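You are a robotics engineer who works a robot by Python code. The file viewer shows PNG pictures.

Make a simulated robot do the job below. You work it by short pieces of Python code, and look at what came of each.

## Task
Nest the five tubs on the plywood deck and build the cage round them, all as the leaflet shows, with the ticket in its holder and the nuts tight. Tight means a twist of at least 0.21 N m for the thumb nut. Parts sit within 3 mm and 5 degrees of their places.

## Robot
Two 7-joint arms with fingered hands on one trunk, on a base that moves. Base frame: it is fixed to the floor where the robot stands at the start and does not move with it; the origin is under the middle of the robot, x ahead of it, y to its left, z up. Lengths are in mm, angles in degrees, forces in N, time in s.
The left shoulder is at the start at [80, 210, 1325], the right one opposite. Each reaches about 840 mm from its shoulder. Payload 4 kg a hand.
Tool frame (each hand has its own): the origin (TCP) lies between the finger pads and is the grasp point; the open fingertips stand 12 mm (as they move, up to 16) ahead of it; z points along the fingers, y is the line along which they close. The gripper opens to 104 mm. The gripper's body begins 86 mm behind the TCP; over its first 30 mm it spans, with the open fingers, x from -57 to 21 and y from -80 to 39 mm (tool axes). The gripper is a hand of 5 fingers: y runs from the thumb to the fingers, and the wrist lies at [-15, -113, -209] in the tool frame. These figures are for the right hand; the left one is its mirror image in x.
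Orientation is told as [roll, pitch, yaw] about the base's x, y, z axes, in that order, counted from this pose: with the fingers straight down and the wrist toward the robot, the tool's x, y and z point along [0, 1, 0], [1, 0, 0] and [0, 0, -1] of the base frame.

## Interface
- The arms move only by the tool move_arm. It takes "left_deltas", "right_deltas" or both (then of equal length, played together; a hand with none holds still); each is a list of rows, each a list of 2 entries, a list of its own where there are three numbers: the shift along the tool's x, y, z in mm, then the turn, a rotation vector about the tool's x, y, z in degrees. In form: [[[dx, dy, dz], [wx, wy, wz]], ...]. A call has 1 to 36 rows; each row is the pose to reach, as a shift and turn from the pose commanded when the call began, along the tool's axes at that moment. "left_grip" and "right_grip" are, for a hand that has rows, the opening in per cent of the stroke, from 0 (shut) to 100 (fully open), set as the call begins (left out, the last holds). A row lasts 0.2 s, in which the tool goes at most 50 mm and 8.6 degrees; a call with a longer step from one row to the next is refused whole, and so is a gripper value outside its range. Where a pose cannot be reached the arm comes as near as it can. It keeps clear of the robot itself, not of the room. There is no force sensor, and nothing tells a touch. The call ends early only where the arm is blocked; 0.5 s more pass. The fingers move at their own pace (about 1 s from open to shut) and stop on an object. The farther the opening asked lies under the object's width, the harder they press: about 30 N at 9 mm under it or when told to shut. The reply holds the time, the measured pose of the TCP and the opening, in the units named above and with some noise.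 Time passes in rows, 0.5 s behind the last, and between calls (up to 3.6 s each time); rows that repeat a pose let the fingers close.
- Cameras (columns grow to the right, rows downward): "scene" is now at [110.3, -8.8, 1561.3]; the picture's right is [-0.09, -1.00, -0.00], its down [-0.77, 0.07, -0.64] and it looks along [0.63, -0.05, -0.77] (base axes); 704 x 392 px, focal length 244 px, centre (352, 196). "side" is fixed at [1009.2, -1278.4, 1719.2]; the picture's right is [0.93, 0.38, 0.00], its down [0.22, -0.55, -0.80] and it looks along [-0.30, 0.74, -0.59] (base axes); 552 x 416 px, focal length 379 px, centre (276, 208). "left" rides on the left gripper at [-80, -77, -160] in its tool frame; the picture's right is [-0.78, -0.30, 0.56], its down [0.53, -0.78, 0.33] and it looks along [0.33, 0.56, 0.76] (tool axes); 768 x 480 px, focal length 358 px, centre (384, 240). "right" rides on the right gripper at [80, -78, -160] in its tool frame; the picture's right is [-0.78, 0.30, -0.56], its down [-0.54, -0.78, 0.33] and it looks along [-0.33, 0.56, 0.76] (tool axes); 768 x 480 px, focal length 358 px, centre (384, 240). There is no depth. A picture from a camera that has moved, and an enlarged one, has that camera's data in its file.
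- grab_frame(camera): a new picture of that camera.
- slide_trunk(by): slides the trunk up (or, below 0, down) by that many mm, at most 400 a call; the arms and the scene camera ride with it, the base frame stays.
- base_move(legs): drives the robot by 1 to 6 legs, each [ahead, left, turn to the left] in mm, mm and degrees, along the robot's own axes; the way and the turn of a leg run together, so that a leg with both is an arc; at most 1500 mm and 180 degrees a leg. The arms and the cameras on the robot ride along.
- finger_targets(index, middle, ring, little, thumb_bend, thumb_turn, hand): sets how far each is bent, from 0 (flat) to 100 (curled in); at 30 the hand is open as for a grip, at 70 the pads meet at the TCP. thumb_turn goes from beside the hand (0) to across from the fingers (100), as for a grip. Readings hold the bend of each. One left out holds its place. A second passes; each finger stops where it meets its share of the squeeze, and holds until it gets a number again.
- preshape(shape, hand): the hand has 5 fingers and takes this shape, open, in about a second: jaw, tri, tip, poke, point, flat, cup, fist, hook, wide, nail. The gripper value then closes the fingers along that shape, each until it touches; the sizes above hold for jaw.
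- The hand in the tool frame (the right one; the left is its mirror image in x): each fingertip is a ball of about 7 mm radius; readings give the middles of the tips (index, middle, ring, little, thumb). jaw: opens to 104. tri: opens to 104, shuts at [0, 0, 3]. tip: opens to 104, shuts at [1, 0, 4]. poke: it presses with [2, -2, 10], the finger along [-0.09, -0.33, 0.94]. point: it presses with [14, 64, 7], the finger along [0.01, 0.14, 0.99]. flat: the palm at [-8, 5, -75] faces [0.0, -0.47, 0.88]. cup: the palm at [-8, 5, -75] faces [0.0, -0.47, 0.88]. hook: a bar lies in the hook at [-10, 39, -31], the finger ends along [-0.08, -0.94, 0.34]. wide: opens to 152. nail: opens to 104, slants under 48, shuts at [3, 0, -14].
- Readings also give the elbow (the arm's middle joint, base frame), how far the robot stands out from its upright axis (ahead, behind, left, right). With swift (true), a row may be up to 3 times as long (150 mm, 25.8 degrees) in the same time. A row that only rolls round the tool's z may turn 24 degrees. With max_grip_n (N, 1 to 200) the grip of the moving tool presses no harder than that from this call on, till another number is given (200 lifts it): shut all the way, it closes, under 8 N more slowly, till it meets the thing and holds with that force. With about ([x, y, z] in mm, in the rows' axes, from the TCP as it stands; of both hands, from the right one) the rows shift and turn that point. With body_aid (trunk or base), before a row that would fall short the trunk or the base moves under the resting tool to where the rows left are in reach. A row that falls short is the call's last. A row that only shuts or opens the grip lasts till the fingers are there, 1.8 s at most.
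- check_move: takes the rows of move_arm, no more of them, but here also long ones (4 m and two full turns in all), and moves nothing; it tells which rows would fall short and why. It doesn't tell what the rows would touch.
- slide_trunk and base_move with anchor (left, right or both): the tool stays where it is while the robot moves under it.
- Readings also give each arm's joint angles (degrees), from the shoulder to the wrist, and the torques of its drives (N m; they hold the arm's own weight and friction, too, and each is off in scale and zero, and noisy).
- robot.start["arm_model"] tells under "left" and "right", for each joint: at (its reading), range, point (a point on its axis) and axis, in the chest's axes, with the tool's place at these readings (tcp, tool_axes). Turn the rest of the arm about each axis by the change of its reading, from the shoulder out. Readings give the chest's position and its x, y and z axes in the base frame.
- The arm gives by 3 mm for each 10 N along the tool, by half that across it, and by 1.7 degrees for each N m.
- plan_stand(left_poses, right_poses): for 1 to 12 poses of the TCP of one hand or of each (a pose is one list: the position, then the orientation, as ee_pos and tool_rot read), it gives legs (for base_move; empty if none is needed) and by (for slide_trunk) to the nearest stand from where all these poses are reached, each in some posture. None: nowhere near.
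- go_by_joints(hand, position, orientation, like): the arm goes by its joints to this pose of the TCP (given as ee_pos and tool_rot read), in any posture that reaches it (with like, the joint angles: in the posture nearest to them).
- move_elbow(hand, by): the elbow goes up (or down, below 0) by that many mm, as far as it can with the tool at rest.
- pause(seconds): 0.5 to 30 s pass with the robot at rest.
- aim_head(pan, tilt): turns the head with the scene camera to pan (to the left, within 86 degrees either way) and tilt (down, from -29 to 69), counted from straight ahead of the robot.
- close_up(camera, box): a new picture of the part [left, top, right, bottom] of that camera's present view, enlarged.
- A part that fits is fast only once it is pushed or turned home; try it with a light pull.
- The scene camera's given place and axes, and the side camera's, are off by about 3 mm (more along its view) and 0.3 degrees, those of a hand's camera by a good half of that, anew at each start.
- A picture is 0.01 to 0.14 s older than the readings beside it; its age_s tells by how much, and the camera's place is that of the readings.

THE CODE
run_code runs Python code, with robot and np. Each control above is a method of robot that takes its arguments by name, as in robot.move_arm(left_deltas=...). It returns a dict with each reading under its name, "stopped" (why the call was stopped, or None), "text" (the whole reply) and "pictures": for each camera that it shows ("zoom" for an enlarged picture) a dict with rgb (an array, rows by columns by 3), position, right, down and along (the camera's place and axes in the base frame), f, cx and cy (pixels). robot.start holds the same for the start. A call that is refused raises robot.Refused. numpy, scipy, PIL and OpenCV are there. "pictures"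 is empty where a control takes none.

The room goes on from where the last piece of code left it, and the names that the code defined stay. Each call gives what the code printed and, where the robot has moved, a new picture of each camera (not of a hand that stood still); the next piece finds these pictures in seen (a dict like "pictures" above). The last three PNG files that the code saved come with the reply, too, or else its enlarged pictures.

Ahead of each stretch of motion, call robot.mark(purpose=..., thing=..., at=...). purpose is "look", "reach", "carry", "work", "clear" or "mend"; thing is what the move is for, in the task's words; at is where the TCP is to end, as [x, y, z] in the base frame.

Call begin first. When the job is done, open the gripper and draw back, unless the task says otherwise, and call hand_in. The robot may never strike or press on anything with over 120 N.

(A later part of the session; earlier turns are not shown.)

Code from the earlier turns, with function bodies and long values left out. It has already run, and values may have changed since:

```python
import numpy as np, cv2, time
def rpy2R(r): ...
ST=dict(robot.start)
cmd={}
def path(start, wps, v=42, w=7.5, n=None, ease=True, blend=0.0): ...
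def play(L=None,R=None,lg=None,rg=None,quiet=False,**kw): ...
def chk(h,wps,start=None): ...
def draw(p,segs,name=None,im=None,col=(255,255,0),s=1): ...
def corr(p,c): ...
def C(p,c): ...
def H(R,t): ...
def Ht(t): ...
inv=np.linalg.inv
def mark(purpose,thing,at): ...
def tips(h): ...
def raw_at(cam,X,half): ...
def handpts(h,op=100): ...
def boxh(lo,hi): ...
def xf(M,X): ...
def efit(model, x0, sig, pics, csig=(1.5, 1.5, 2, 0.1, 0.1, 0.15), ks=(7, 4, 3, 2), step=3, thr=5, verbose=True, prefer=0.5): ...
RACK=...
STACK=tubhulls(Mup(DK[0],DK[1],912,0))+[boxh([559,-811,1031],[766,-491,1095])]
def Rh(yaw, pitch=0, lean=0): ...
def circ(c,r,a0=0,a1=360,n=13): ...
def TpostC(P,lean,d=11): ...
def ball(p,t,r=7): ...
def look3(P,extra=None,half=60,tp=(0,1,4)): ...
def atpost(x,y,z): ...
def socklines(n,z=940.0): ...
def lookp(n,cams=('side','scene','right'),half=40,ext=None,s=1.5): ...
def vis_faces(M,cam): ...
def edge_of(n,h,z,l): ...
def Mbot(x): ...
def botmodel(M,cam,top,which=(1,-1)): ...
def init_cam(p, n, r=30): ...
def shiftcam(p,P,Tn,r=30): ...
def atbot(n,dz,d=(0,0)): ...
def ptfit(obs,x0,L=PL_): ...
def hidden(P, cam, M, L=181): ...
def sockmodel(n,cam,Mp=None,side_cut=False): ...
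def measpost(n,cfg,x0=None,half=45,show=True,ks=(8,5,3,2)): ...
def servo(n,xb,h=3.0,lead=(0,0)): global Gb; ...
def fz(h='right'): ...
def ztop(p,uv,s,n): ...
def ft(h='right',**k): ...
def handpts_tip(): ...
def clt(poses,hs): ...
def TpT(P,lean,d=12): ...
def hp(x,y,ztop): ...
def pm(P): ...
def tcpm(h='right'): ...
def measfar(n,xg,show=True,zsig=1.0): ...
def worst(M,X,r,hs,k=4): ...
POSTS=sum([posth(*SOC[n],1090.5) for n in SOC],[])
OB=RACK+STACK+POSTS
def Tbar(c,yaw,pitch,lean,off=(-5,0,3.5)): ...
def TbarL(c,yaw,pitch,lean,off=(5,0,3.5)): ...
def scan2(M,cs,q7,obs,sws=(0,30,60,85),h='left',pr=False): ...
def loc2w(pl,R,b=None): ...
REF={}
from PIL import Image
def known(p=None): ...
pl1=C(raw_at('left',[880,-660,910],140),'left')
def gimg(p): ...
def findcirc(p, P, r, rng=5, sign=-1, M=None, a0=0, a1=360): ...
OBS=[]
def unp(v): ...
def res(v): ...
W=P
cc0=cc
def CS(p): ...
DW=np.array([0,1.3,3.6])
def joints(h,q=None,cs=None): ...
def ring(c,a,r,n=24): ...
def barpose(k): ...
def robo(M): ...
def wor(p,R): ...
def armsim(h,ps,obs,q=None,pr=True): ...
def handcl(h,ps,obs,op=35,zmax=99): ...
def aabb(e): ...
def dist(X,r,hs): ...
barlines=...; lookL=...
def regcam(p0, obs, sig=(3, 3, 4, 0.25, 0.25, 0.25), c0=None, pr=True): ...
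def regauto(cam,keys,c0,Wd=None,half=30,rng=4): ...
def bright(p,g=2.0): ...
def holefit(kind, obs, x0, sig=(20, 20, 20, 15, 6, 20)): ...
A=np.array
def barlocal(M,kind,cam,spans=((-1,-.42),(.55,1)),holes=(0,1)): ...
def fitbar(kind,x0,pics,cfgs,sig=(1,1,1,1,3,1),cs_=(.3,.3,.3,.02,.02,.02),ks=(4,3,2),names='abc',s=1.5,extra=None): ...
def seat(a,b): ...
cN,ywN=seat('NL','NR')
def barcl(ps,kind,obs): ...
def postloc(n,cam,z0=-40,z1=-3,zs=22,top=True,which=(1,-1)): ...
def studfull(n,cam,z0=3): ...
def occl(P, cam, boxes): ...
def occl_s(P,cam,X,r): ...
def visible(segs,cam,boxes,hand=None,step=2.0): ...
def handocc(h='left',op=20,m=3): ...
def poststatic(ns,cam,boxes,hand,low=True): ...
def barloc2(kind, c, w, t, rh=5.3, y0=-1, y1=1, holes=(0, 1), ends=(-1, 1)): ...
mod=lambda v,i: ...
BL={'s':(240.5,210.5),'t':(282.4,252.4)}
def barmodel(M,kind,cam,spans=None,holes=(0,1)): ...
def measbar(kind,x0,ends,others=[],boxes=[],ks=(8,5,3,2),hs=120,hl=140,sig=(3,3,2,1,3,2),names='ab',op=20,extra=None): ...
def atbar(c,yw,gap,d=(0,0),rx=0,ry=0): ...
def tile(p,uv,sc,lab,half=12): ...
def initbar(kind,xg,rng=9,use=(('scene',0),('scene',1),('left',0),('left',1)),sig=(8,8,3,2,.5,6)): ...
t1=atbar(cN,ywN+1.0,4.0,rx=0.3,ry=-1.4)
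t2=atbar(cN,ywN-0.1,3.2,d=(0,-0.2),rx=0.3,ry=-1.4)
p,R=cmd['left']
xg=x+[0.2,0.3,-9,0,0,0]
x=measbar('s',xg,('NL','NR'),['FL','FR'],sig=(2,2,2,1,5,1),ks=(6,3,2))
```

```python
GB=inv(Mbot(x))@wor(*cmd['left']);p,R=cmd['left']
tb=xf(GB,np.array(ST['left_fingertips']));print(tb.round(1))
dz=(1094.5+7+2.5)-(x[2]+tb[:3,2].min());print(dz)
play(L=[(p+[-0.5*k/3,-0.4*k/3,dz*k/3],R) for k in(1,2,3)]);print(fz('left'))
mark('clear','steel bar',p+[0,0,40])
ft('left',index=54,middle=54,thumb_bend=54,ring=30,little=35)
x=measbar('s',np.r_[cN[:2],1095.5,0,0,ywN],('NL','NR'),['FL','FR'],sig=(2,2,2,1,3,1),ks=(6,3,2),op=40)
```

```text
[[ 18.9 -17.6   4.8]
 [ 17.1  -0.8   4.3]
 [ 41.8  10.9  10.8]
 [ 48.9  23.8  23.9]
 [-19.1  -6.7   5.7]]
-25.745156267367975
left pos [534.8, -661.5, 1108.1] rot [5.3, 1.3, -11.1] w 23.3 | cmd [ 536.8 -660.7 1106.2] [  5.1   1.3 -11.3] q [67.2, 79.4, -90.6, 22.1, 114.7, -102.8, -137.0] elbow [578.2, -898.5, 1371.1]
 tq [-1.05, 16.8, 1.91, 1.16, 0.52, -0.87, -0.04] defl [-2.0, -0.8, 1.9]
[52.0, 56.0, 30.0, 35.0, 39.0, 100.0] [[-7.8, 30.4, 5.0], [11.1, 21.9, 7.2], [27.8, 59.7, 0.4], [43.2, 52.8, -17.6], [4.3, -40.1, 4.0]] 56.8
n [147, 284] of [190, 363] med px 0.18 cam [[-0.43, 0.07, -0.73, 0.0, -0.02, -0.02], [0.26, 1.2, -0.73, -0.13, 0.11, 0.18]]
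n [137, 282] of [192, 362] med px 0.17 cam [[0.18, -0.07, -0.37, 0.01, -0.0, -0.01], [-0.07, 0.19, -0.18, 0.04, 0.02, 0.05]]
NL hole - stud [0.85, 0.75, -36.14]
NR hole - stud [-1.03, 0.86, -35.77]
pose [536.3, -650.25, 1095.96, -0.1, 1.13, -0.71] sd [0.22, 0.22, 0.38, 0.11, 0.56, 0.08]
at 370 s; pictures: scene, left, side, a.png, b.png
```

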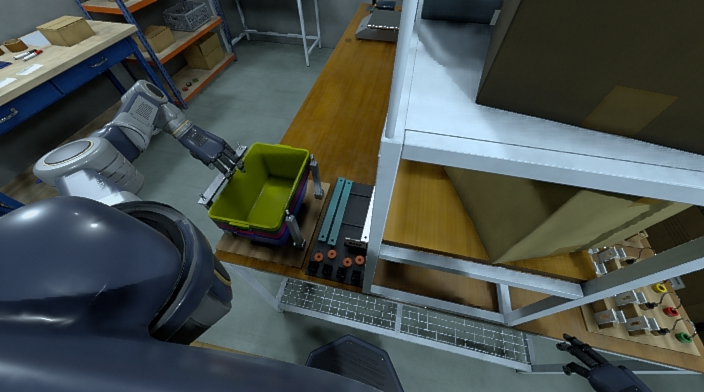

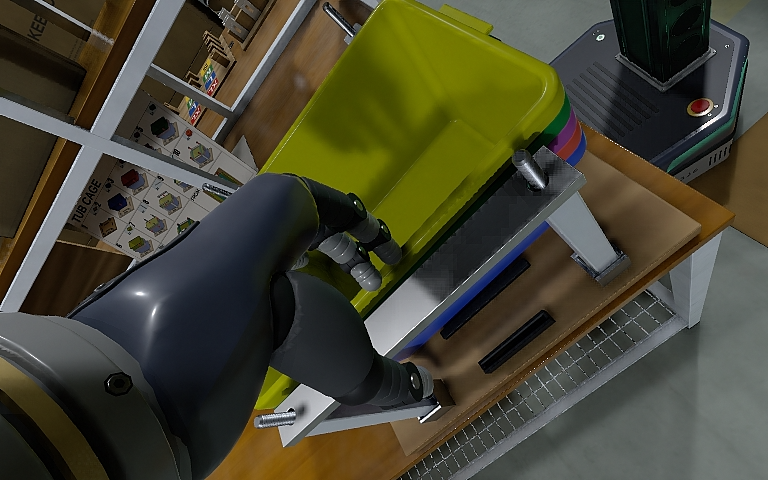

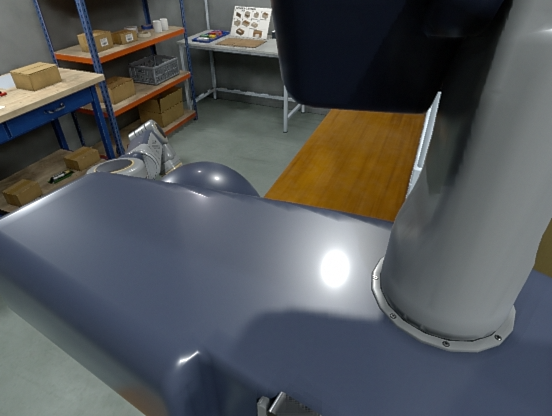

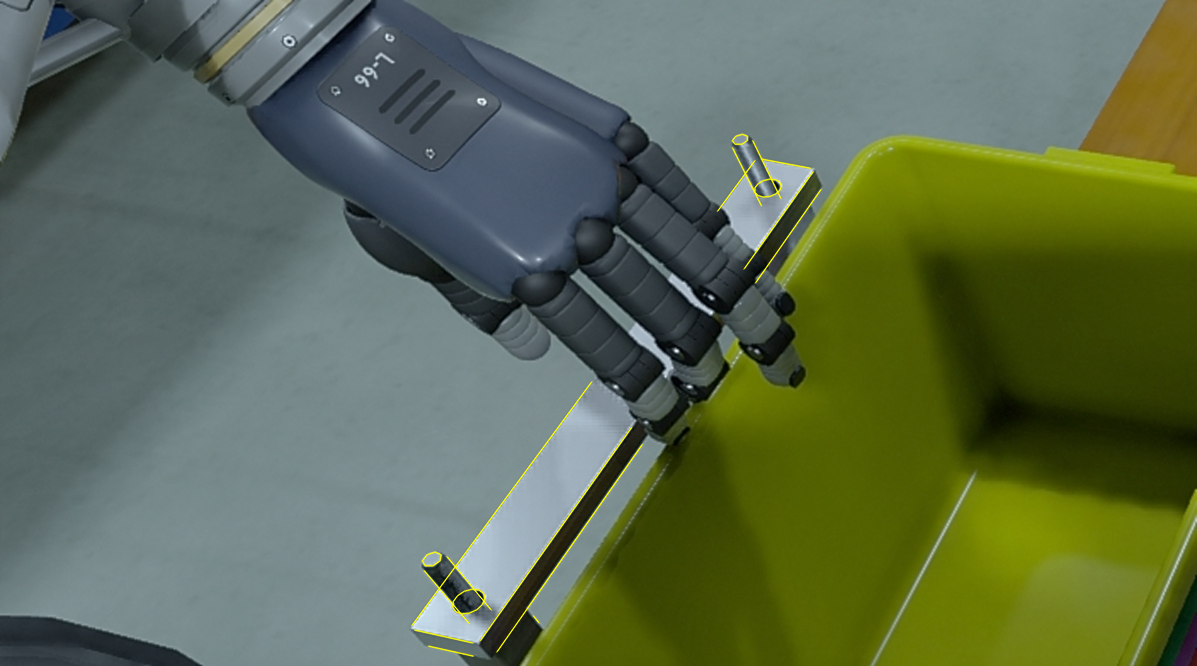

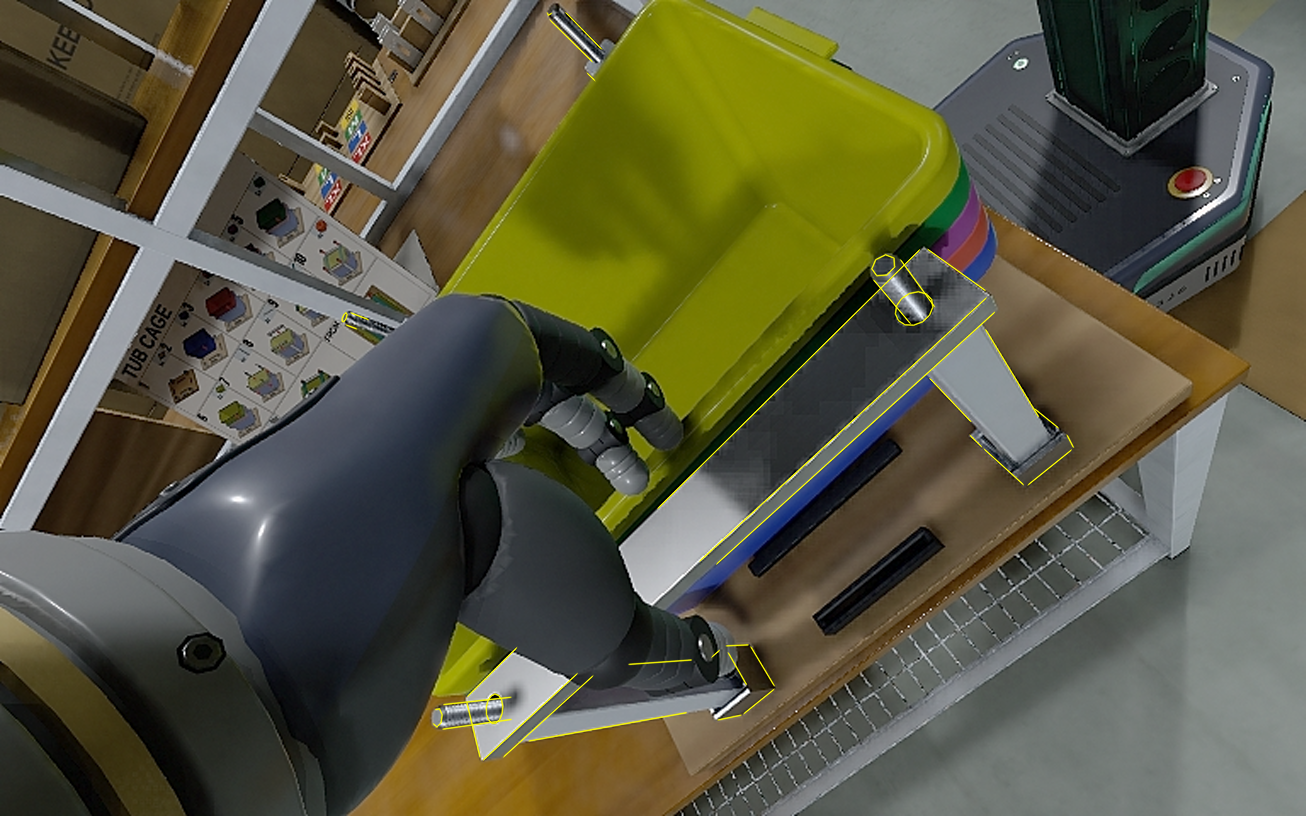

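```python
obsl=[(p_,W[k],uv) for cam,p_,k,uv in OBS if cam=='left'];c_=regcam(None,obsl);q1=corr(pl1,c_)
def line(x,z,y0=-700,y1=-520): return A([[x,y0,z],[x,y1,z]])
crop=bright(q1,1.6)
im=draw(crop,[line(1014,906),line(1014,892),line(1044,906)]+barlines(barpose('s2')[0],barpose('s2')[1],240.5),s=3)
Image.fromarray(im[0:650,250:1250]).resize((1500,975)).save('a.png')
q2=REF['tr3'];im=draw(bright(q2,1.4),[line(1014,906,-600,-440),line(1014,892,-600,-440)],s=3);Image.fromarray(im[:, 1000:]).save('b.png')
print(q1['position'],[aabb(e) for e in RACK])
```

```text
rms 0.05 [-3.1, -0.16, -4.55, -0.02, -0.21, 0.11]
[ 850.4 -746.6 1372. ] [(array([1014., -852.,  700.]), array([1042., -824., 1900.])), (array([1014., -437.,  700.]), array([1042., -407., 1900.])), (array([1014., -852., 1164.]), array([1500.,  600., 1210.])), (array([1014., -852., 1460.]), array([1500.,  600., 1490.])), (array([1014., -852.,  850.]), array([1500.,  600.,  906.]))]
at 370 s; pictures: a.png, b.png
```

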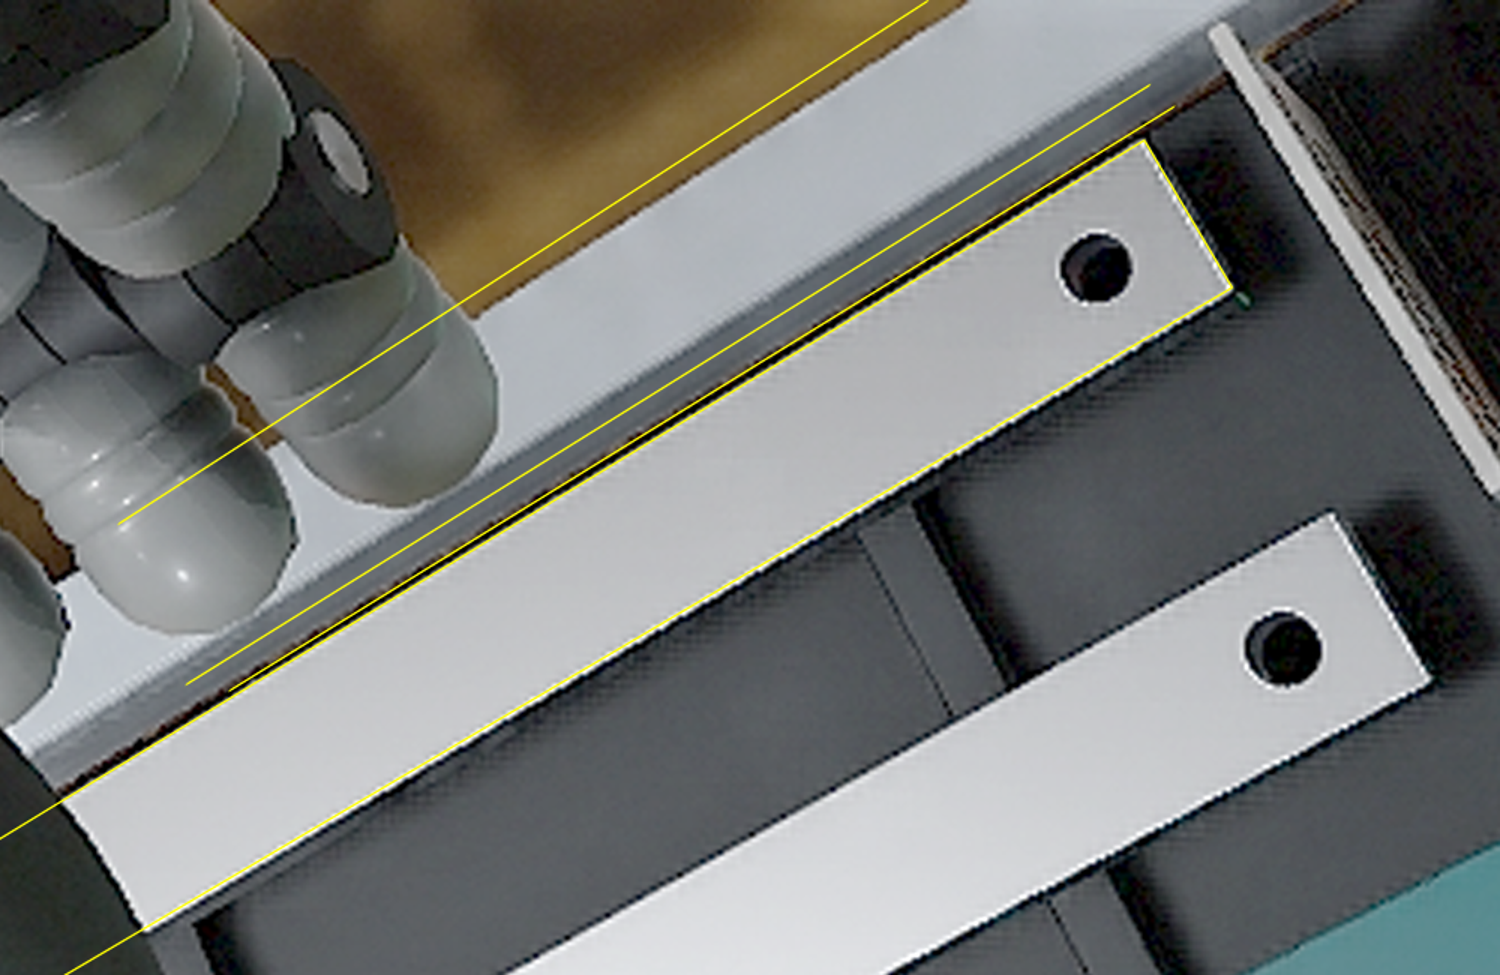

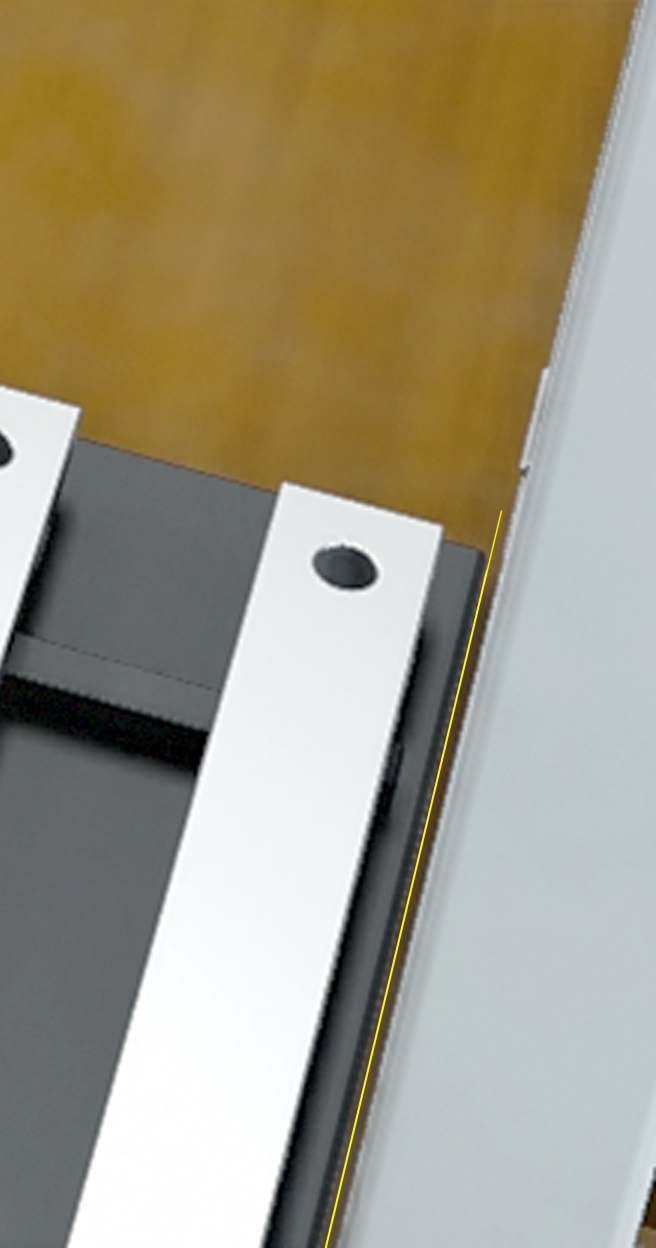

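```python
c2,yw2=barpose('s2');c2=c2-[0,0,1]
R2=Rh(yw2-2.5,1.5,0)
def tipat(P,R,t): return robo(H(R,A(P,float)-R@A(t,float)))
pre=tipat([c2[0]+24,c2[1],938],R2,[2.5,28,4.5])
p,R=cmd['left']
wps=[(p+[0,0,22],R),(p+[25,0,56],R),(A([800,-620,1175.]),R2),(A([900,-595,1140.]),R2),(A([955,-580,1040.]),R2),(pre[0]+[-4,0,35],R2),pre]
ps=path(cmd['left'],wps,44,7)
STL=[boxh([523,-772,1090],[550,-530,1101])]
print(len(ps));armsim('left',ps+[(pre[0]-[8,0,28],R2)],OB)
X_,r_=handpts('left',40);X_=np.vstack([X_,ST['left_fingertips']]);r_=np.r_[r_,[7]*5]
hc=[round(float(dist(X_@R_.T+p_+DW,r_,OB+STL))) for p_,R_ in ps];print(hc)
r=chk('left',ps+[(pre[0]-[8,0,28],R2)])
if min(hc)>3 and 'every row' in r['text']:
    mark('reach','steel bar',pre[0]-[8,0,28])
    play(L=ps);print(ST['left_fingertips'],ST['left_bend'])
    cl=regauto('left',['s21','t10','t20','t21','n3','n2'],cc0['left'])
    pb=corr(C(raw_at('left',[1005,-600,915],60),'left'),cl)
    draw(bright(pb,1.4),[line(1017.5,906),line(1017.5,892)]+barlines(c2+[0,0,1],yw2,240.5)+[ball(pb,t) for t in tips('left')+DW],'a.png',s=1.8)
```

```text
16
[(10, 198), (10, 216), (13, 213), (17, 211), (20, 212), (23, 213), (26, 212), (29, 202), (32, 191), (35, 182), (38, 152), (41, 119), (44, 90), (45, 66), (37, 51), (32, 46), (24, 34)] [ 20.  51. -65.  26.  90. -63. -94.] elbow [ 780. -822. 1235.] wrist [ 874. -557. 1127.]
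[23, 55, 59, 61, 63, 66, 61, 66, 54, 56, 47, 36, 33, 56, 40, 23]
every row is in reach
left fingertips at the last pose, as now bent (base frame): [[1008.0, -588.0, 908.0], [1001.0, -568.0, 906.0], [1040.0, -554.0, 912.0], [1034.0, -538.0, 929.0], [938.0, -573.0, 911.0]]
left pos [986.1, -579.2, 942.6] rot [0.0, 1.5, -2.8] w 41.5 | cmd [ 988.6 -578.3  939.6] [ 0.   1.5 -2.8] q [27.2, 61.1, -96.2, 38.6, 115.7, -55.6, -87.6] elbow [740.5, -793.2, 1281.7]
[[-6.4, 27.7, 4.0], [11.0, 27.7, 3.3], [27.8, 59.7, 0.4], [43.2, 52.8, -17.6], [2.6, -28.8, 2.3]] [54.0, 54.0, 30.0, 35.0, 48.0, 100.0]
rms 1.56 [-10.64, -4.06, -0.14, -0.81, 1.7, 0.05]
at 374 s; pictures: scene, left, side, a.png
```

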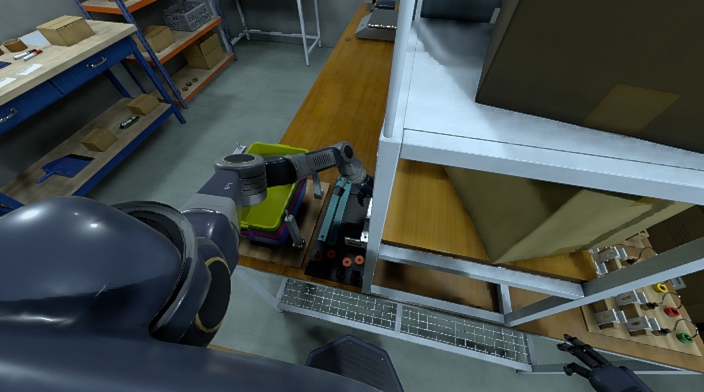

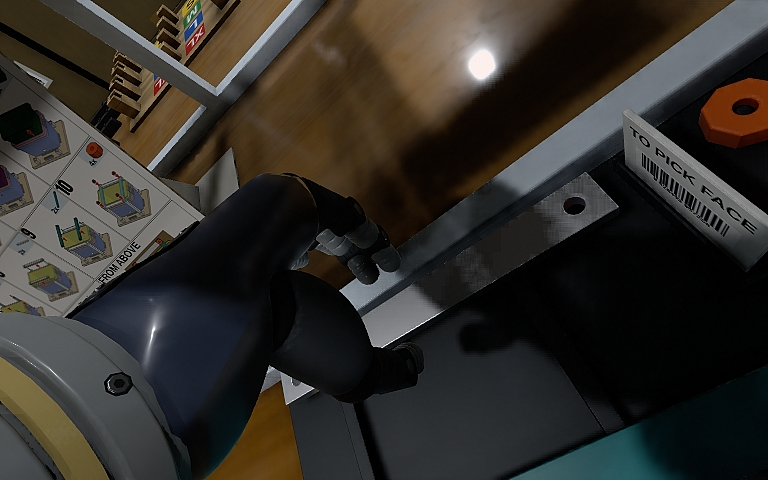

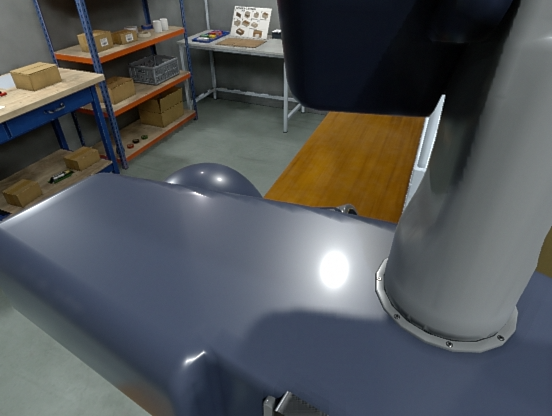

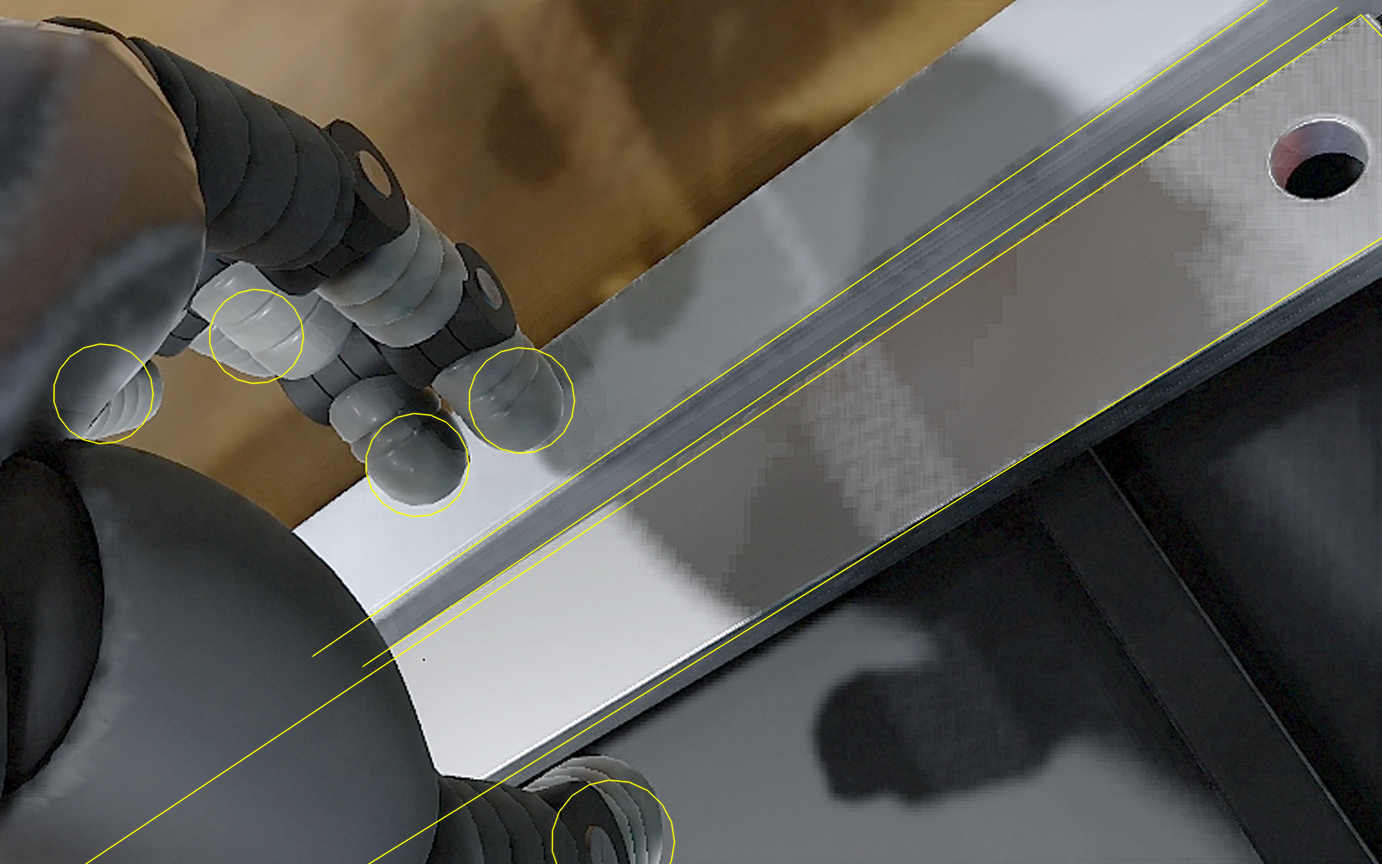

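```python
Tt=H(rpy2R([1.7,5.4,0.2]),[934.2,-578.9,935.3]);camT=xf(inv(Tt),A([869.6,-663.8,1100.5]));print('camera in tool',camT.round(1))
def Mtray(k):
    c,yw=barpose(k);return Mbot(np.r_[c-[0,0,1],0,0,yw])
def regL(segs_fn,P,half=130,ks=(8,5,3,2),name='a',op=40):
    p=corr(C(raw_at('left',P,half),'left'),cc0['left']);segs=segs_fn(p,handocc(op=op))
    x,pp,sd=efit(lambda x,i:segs,[0],[1],[p],csig=(2.5,2.5,2.5,.2,.2,.2),ks=ks,step=3)
    q=pp[0];Rt=rpy2R(ST['left_tool_rot']);raw=robot.grab_frame(camera='left')['pictures']['left']
    P_=q['position']-Rt@camT;print('true tcp',P_.round(1),'minus cmd',(P_-cmd['left'][0]).round(1))
    tp=np.array(ST['left_fingertips'])@Rt.T+P_;print(tp.round(1))
    draw(bright(q,1.3),segs+[ball(q,t) for t in tp],name+'.png',s=1.8);return q,P_,tp
TKB=(Ht([960,-716,925]),(42,5,28))
def trayseg(ks,ns=()):
    def f(p,hand):
        o=[]
        for k in ks: o+=barmodel(Mtray(k),k[0],p)
        o+=[circ(W[n],4.4,0,360,12) for n in ns]
        return visible(o,p,[TKB],hand)
    return f
q,P_,tp=regL(trayseg(['s2','t2'],['n3']),[985,-620,912],150)
```

```text
camera in tool [ -79.9  -80.2 -160.8]
n [121] of [265] med px 0.37 cam [[-0.76, -0.71, 0.14, -0.14, -0.1, -0.35]]
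true tcp [ 989.3 -577.1  945.4] minus cmd [0.7 1.2 5.8]
[[1016.6 -584.8  940.7]
 [1017.4 -567.4  941.4]
 [1050.3 -552.2  943.4]
 [1044.6 -536.5  961.6]
 [ 960.6 -573.1  943.9]]
at 374 s; pictures: a.png
```

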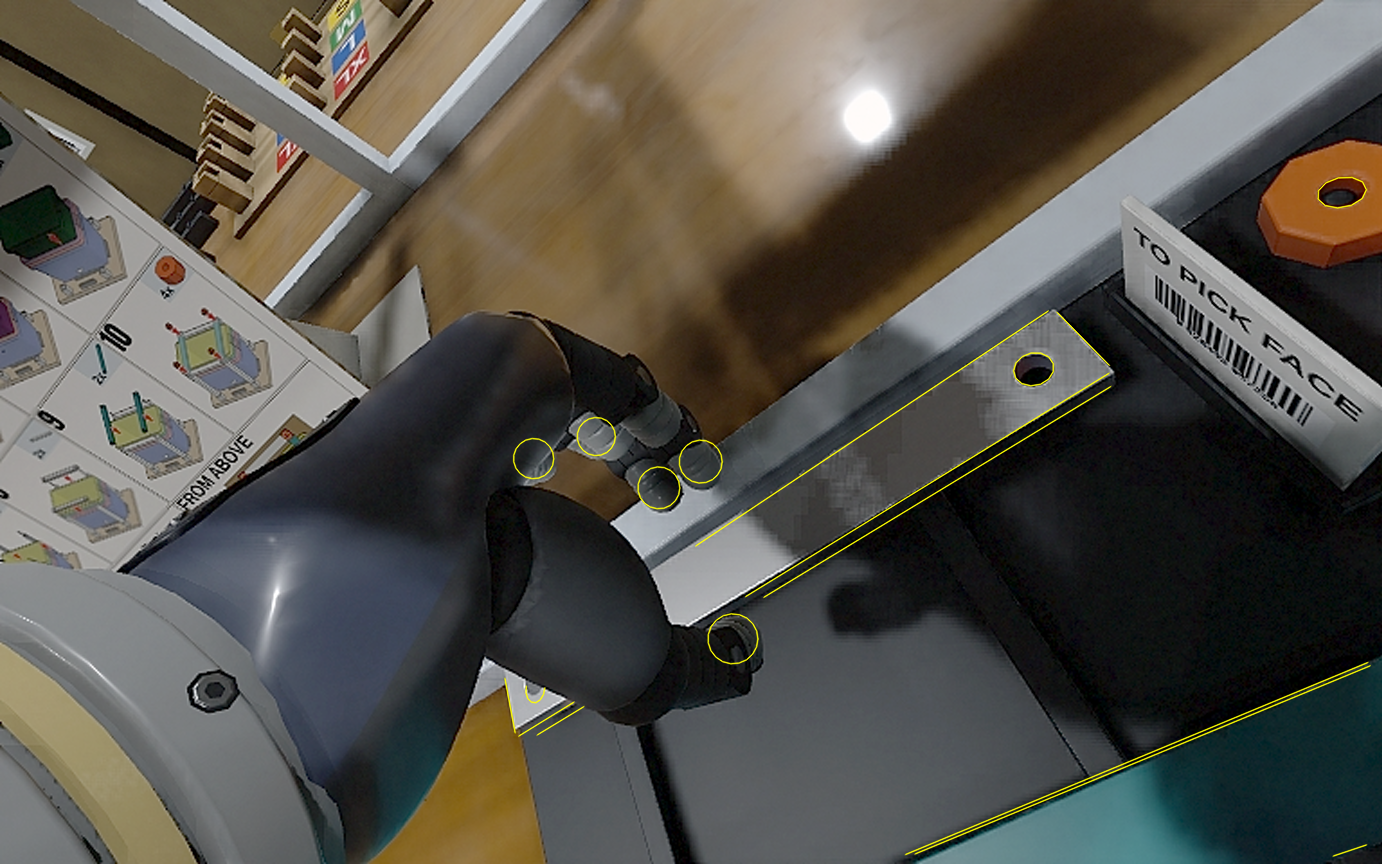

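```python
DW=A([0.5,1.2,5.2])
R2=Rh(yw2-2.5,-2,4);tm=[2.3,27.7,3.65]
ps=[tipat([x_,-576,z_],R2,tm) for x_,z_ in((1015,930),(1014.5,920),(1014.3,914.6),(1010.3,913.6),(1007.3,911.3),(1005.5,909.3))]
play(L=ps);print(fz('left'),ST['left_fingertips'],ST['left_bend'])
pa,pb=lookL([985,-590,910],half=60,extra=barlines(c2+[-7,0,1],yw2,240.5),hl=110)
```

```text
left pos [972.4, -576.8, 911.3] rot [4.4, -2.5, -2.5] w 45.2 | cmd [ 977.1 -578.3  906.6] [ 4.  -2.  -2.9] q [29.1, 55.4, -91.5, 34.3, 116.6, -53.4, -99.6] elbow [738.0, -814.6, 1254.0]
 tq [-2.98, 9.43, 0.77, 2.97, 0.34, -0.44, 0.0] defl [-4.7, 1.5, 4.7] [[-5.7, 31.6, 4.0], [10.6, 28.0, 2.9], [27.6, 60.2, 0.1], [43.2, 52.8, -17.6], [2.6, -28.8, 2.3]] [52.0, 54.0, 30.0, 35.0, 48.0, 100.0]
[[1004.4 -582.4  913.5]
 [1001.4 -566.   915.6]
 [1034.1 -550.7  921.1]
 [1026.5 -536.2  939.6]
 [ 944.4 -571.6  913.2]]
at 376 s; pictures: scene, left, side, a.png, b.png
```

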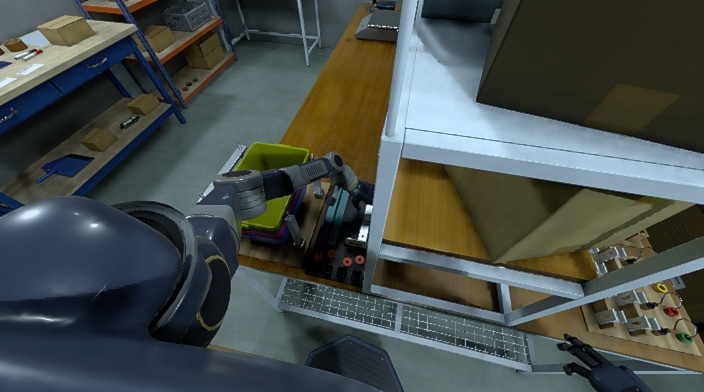

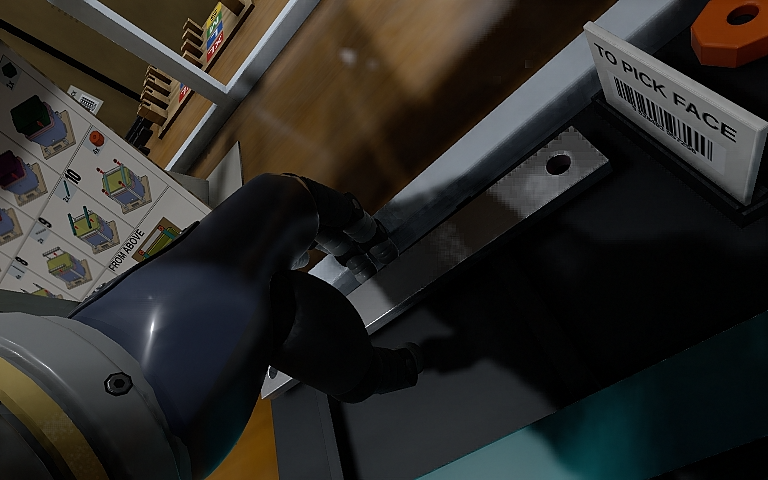

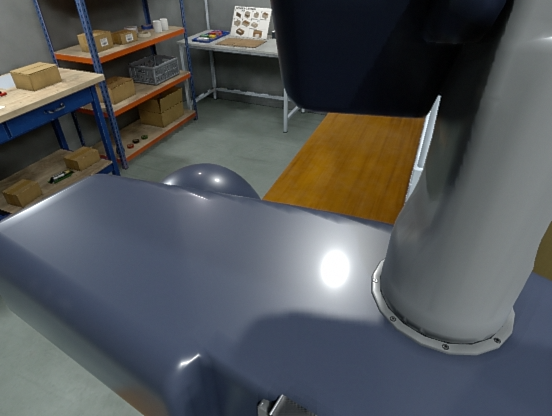

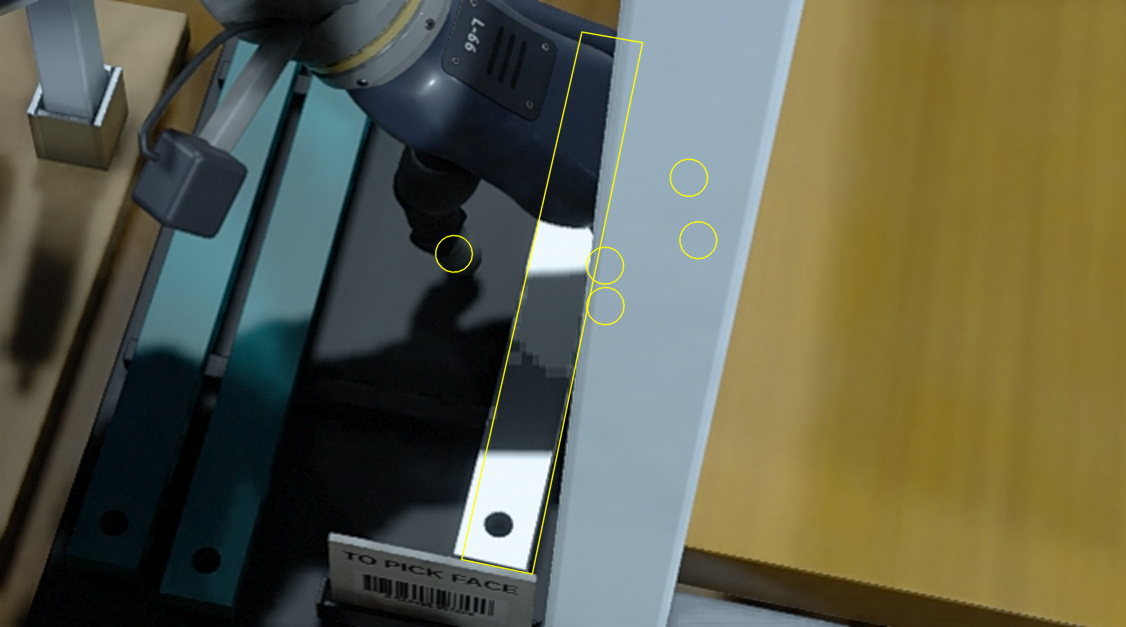

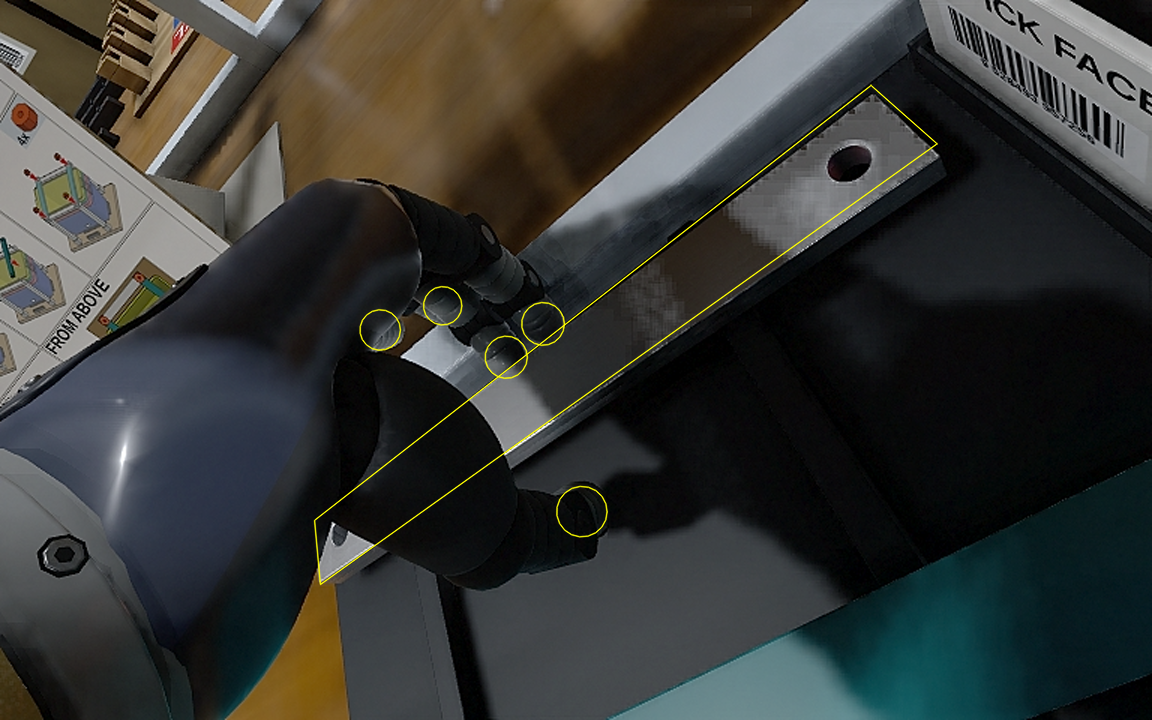

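```python
def trayseg2(p,hand):
    o=barmodel(Mtray('t2'),'t',p)+[circ(W['n3'],4.4,0,360,12)]
    return visible(o,p,[TKB],hand)
pa=CS(raw_at('scene',[985,-640,910],60));p_=corr(C(raw_at('left',[985,-620,912],150),'left'),cc0['left'])
x0=np.r_[c2+[-9,0,0],0,0,yw2];hand=handocc(op=40)
loc=[[xf(inv(Mbot(x0)),S) for S in visible(barmodel(Mbot(x0),'s',pp_),pp_,[TKB,(Ht([1028,-838,1300]),(15,15,600))],hand)] for pp_ in(pa,p_)]
ex=[visible(barmodel(Mtray('t2'),'t',pa)+barmodel(Mtray('t1'),'t',pa),pa,[TKB],hand),trayseg2(p_,hand)]
mod=lambda x,i:[xf(Mbot(x),S) for S in loc[i]]+ex[i]
x,pp,sd=efit(mod,x0,[3,1,.2,.1,.3,1],[pa,p_],csig=[(1.5,1.5,1.5,.05,.05,.1),(2.5,2.5,2.5,.2,.2,.2)],ks=(8,5,3,2));print(x.round(2))
q=pp[1];Rt=rpy2R(ST['left_tool_rot']);P_=q['position']-Rt@camT;print('true tcp',P_.round(1),'minus cmd',(P_-cmd['left'][0]).round(1))
tp=np.array(ST['left_fingertips'])@Rt.T+P_;print(tp.round(1))
draw(bright(q,1.3),mod(x,1),'a.png',s=1.6)
z_=raw_at('left',tp[:3].mean(0),30);z_.update({k:q[k] for k in('position',)});dR=A([q['right'],q['down'],q['along']]).T@A([p_['right'],p_['down'],p_['along']])
z2=corr(C(raw_at('left',tp[:3].mean(0),30),'left'),cc0['left']);z2['position']=q['position']
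for k in('right','down','along'): z2[k]=dR@z2[k]
draw(bright(z2,2.2),[line(1017,906.5),line(1014,914)]+[ball(z2,t) for t in tp],'b.png',s=1.6)
x2=x.copy()
```

```text
n [341, 181] of [582, 248] med px 0.29 cam [[-0.43, 0.13, 0.01, -0.01, 0.01, 0.09], [0.14, 0.15, -0.54, 0.12, 0.04, 0.17]]
[ 984.9 -575.3  909.2   -0.    -0.1   -1.4]
true tcp [ 974.7 -574.9  915.1] minus cmd [-2.4  3.4  8.5]
[[1006.2 -581.7  912. ]
 [1003.2 -565.3  914.2]
 [1035.9 -550.   919.7]
 [1028.3 -535.5  938.2]
 [ 946.2 -570.9  911.7]]
at 376 s; pictures: a.png, b.png
```

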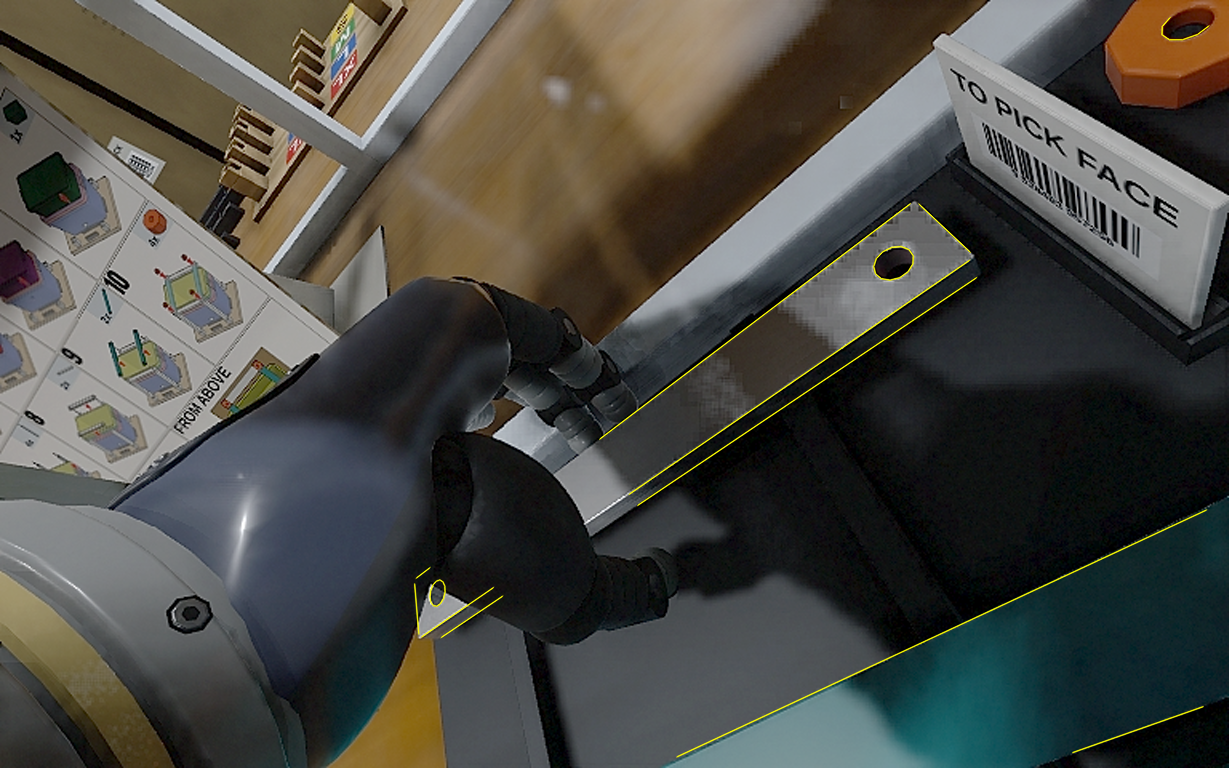

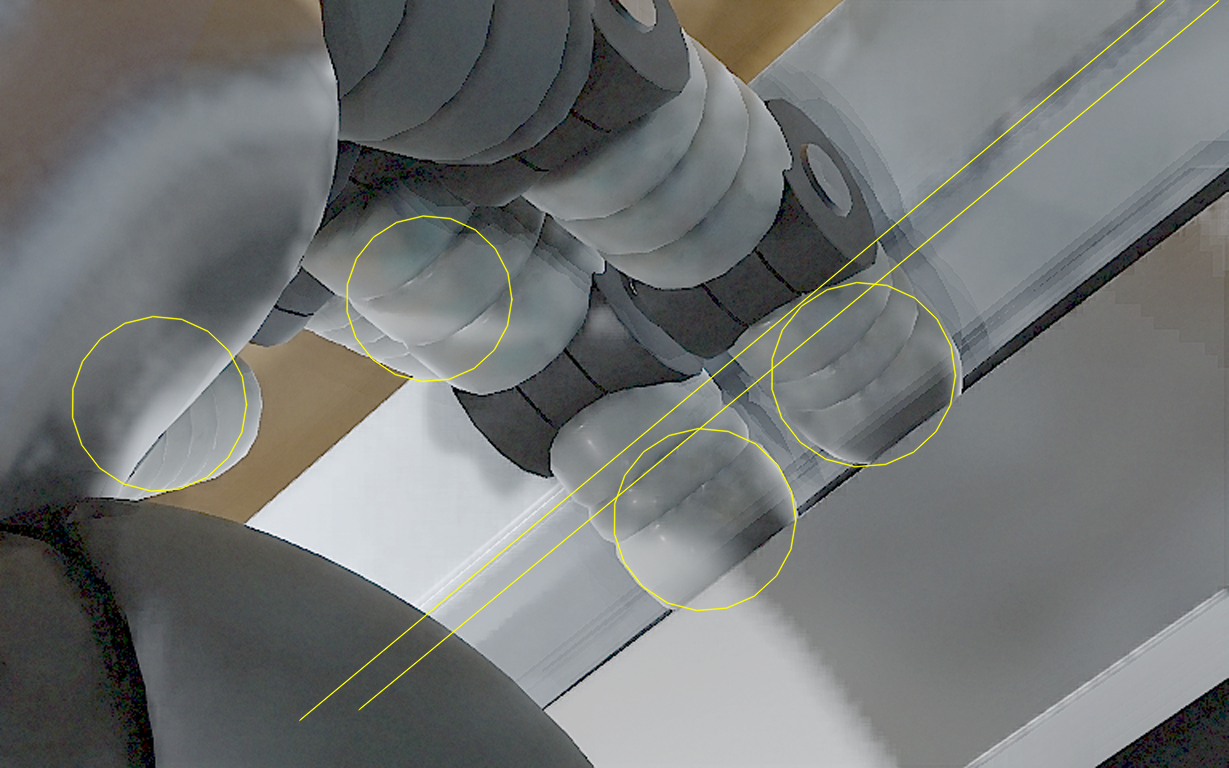

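```python
RACK[4]=boxh([1014,-852,850],[1500,600,914]);OB=RACK+STACK+POSTS
ft('left',ring=10,little=20)
print(fz('left'))
p,R=cmd['left']
play(L=[(p+[-3,0,0],R),(p+[-6,0,-0.7],R)]);print(fz('left'),ST['left_fingertips'])
def traybar(k,x0,stat,nuts=('n3',),P=None,name='a',boxes=()):
    pa=CS(raw_at('scene',x0[:3]+[0,-50,0],80));p_=corr(C(raw_at('left',x0[:3]+[0,-40,0],150),'left'),cc0['left']);hand=handocc(op=40)
    bx=[TKB,(Ht([1028,-838,1300]),(15,15,600))]+list(boxes)
    loc=[[xf(inv(Mbot(x0)),S) for S in visible(barmodel(Mbot(x0),k,pp_),pp_,bx,hand)] for pp_ in(pa,p_)]
    ex=[visible(stat(pp_)+[circ(W[n],4.4,0,360,12) for n in nuts],pp_,bx,hand) for pp_ in(pa,p_)]
    mod=lambda x,i:[xf(Mbot(x),S) for S in loc[i]]+ex[i]
    x,pp,sd=efit(mod,x0,[3,1,.2,.1,.3,1],[pa,p_],csig=[(1.5,1.5,1.5,.05,.05,.1),(2.5,2.5,2.5,.2,.2,.2)],ks=(8,5,3,2));print(x.round(2))
    q=pp[1];Rt=rpy2R(ST['left_tool_rot']);P_=q['position']-Rt@camT;print('true tcp',P_.round(1),'minus cmd',(P_-cmd['left'][0]).round(1))
    tp=np.array(ST['left_fingertips'])@Rt.T+P_;print(tp.round(1))
    draw(bright(q,1.3),mod(x,1)+[ball(q,t) for t in tp],'a.png',s=1.6);draw(bright(pp[0],1.3),mod(x,0)+[ball(pp[0],t) for t in tp],'b.png',s=1.5);return x,tp
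teals=lambda p:barmodel(Mtray('t2'),'t',p)+barmodel(Mtray('t1'),'t',p)
x2,tp=traybar('s',x2+[-4,0,0,0,0,0],teals)
```

```text
[54.0, 55.0, 11.0, 20.0, 47.0, 100.0] [[-5.8, 27.7, 4.2], [8.1, 28.1, 0.4], [30.1, 86.1, -13.5], [46.3, 63.2, -23.1], [2.6, -28.8, 2.3]] 42.2
 tq [-2.81, 9.98, 1.56, 4.31, 0.54, -0.74, 0.0] defl [-5.8, 3.2, 3.8]
left pos [969.0, -577.0, 909.8] rot [4.2, -2.3, -2.7] w 42.6 | cmd [ 971.1 -578.3  905.9] [ 4.  -2.  -2.9] q [29.5, 55.3, -91.5, 34.2, 116.4, -53.9, -99.9] elbow [737.1, -818.5, 1251.5]
 tq [-1.5, 12.61, 1.68, 2.7, 0.35, -0.3, 0.0] defl [-2.1, 1.3, 3.9] [[-5.8, 27.7, 4.2], [12.4, 28.7, 4.5], [30.1, 86.1, -13.5], [46.3, 63.2, -23.1], [2.6, -28.8, 2.3]]
n [317, 184] of [595, 252] med px 0.27 cam [[0.19, 0.1, -0.24, -0.01, 0.02, 0.1], [-0.43, -1.42, 1.66, 0.23, -0.02, 0.24]]
[ 981.1 -574.8  909.2   -0.    -0.2   -1.6]
true tcp [ 973.  -576.   912.6] minus cmd [1.9 2.3 6.7]
[[1000.5 -582.8  909.1]
 [1002.4 -564.7  910.2]
 [1059.6 -551.1  931.8]
 [1037.1 -534.5  941.6]
 [ 944.4 -571.9  909.4]]
at 378 s; pictures: scene, left, side, a.png, b.png
```

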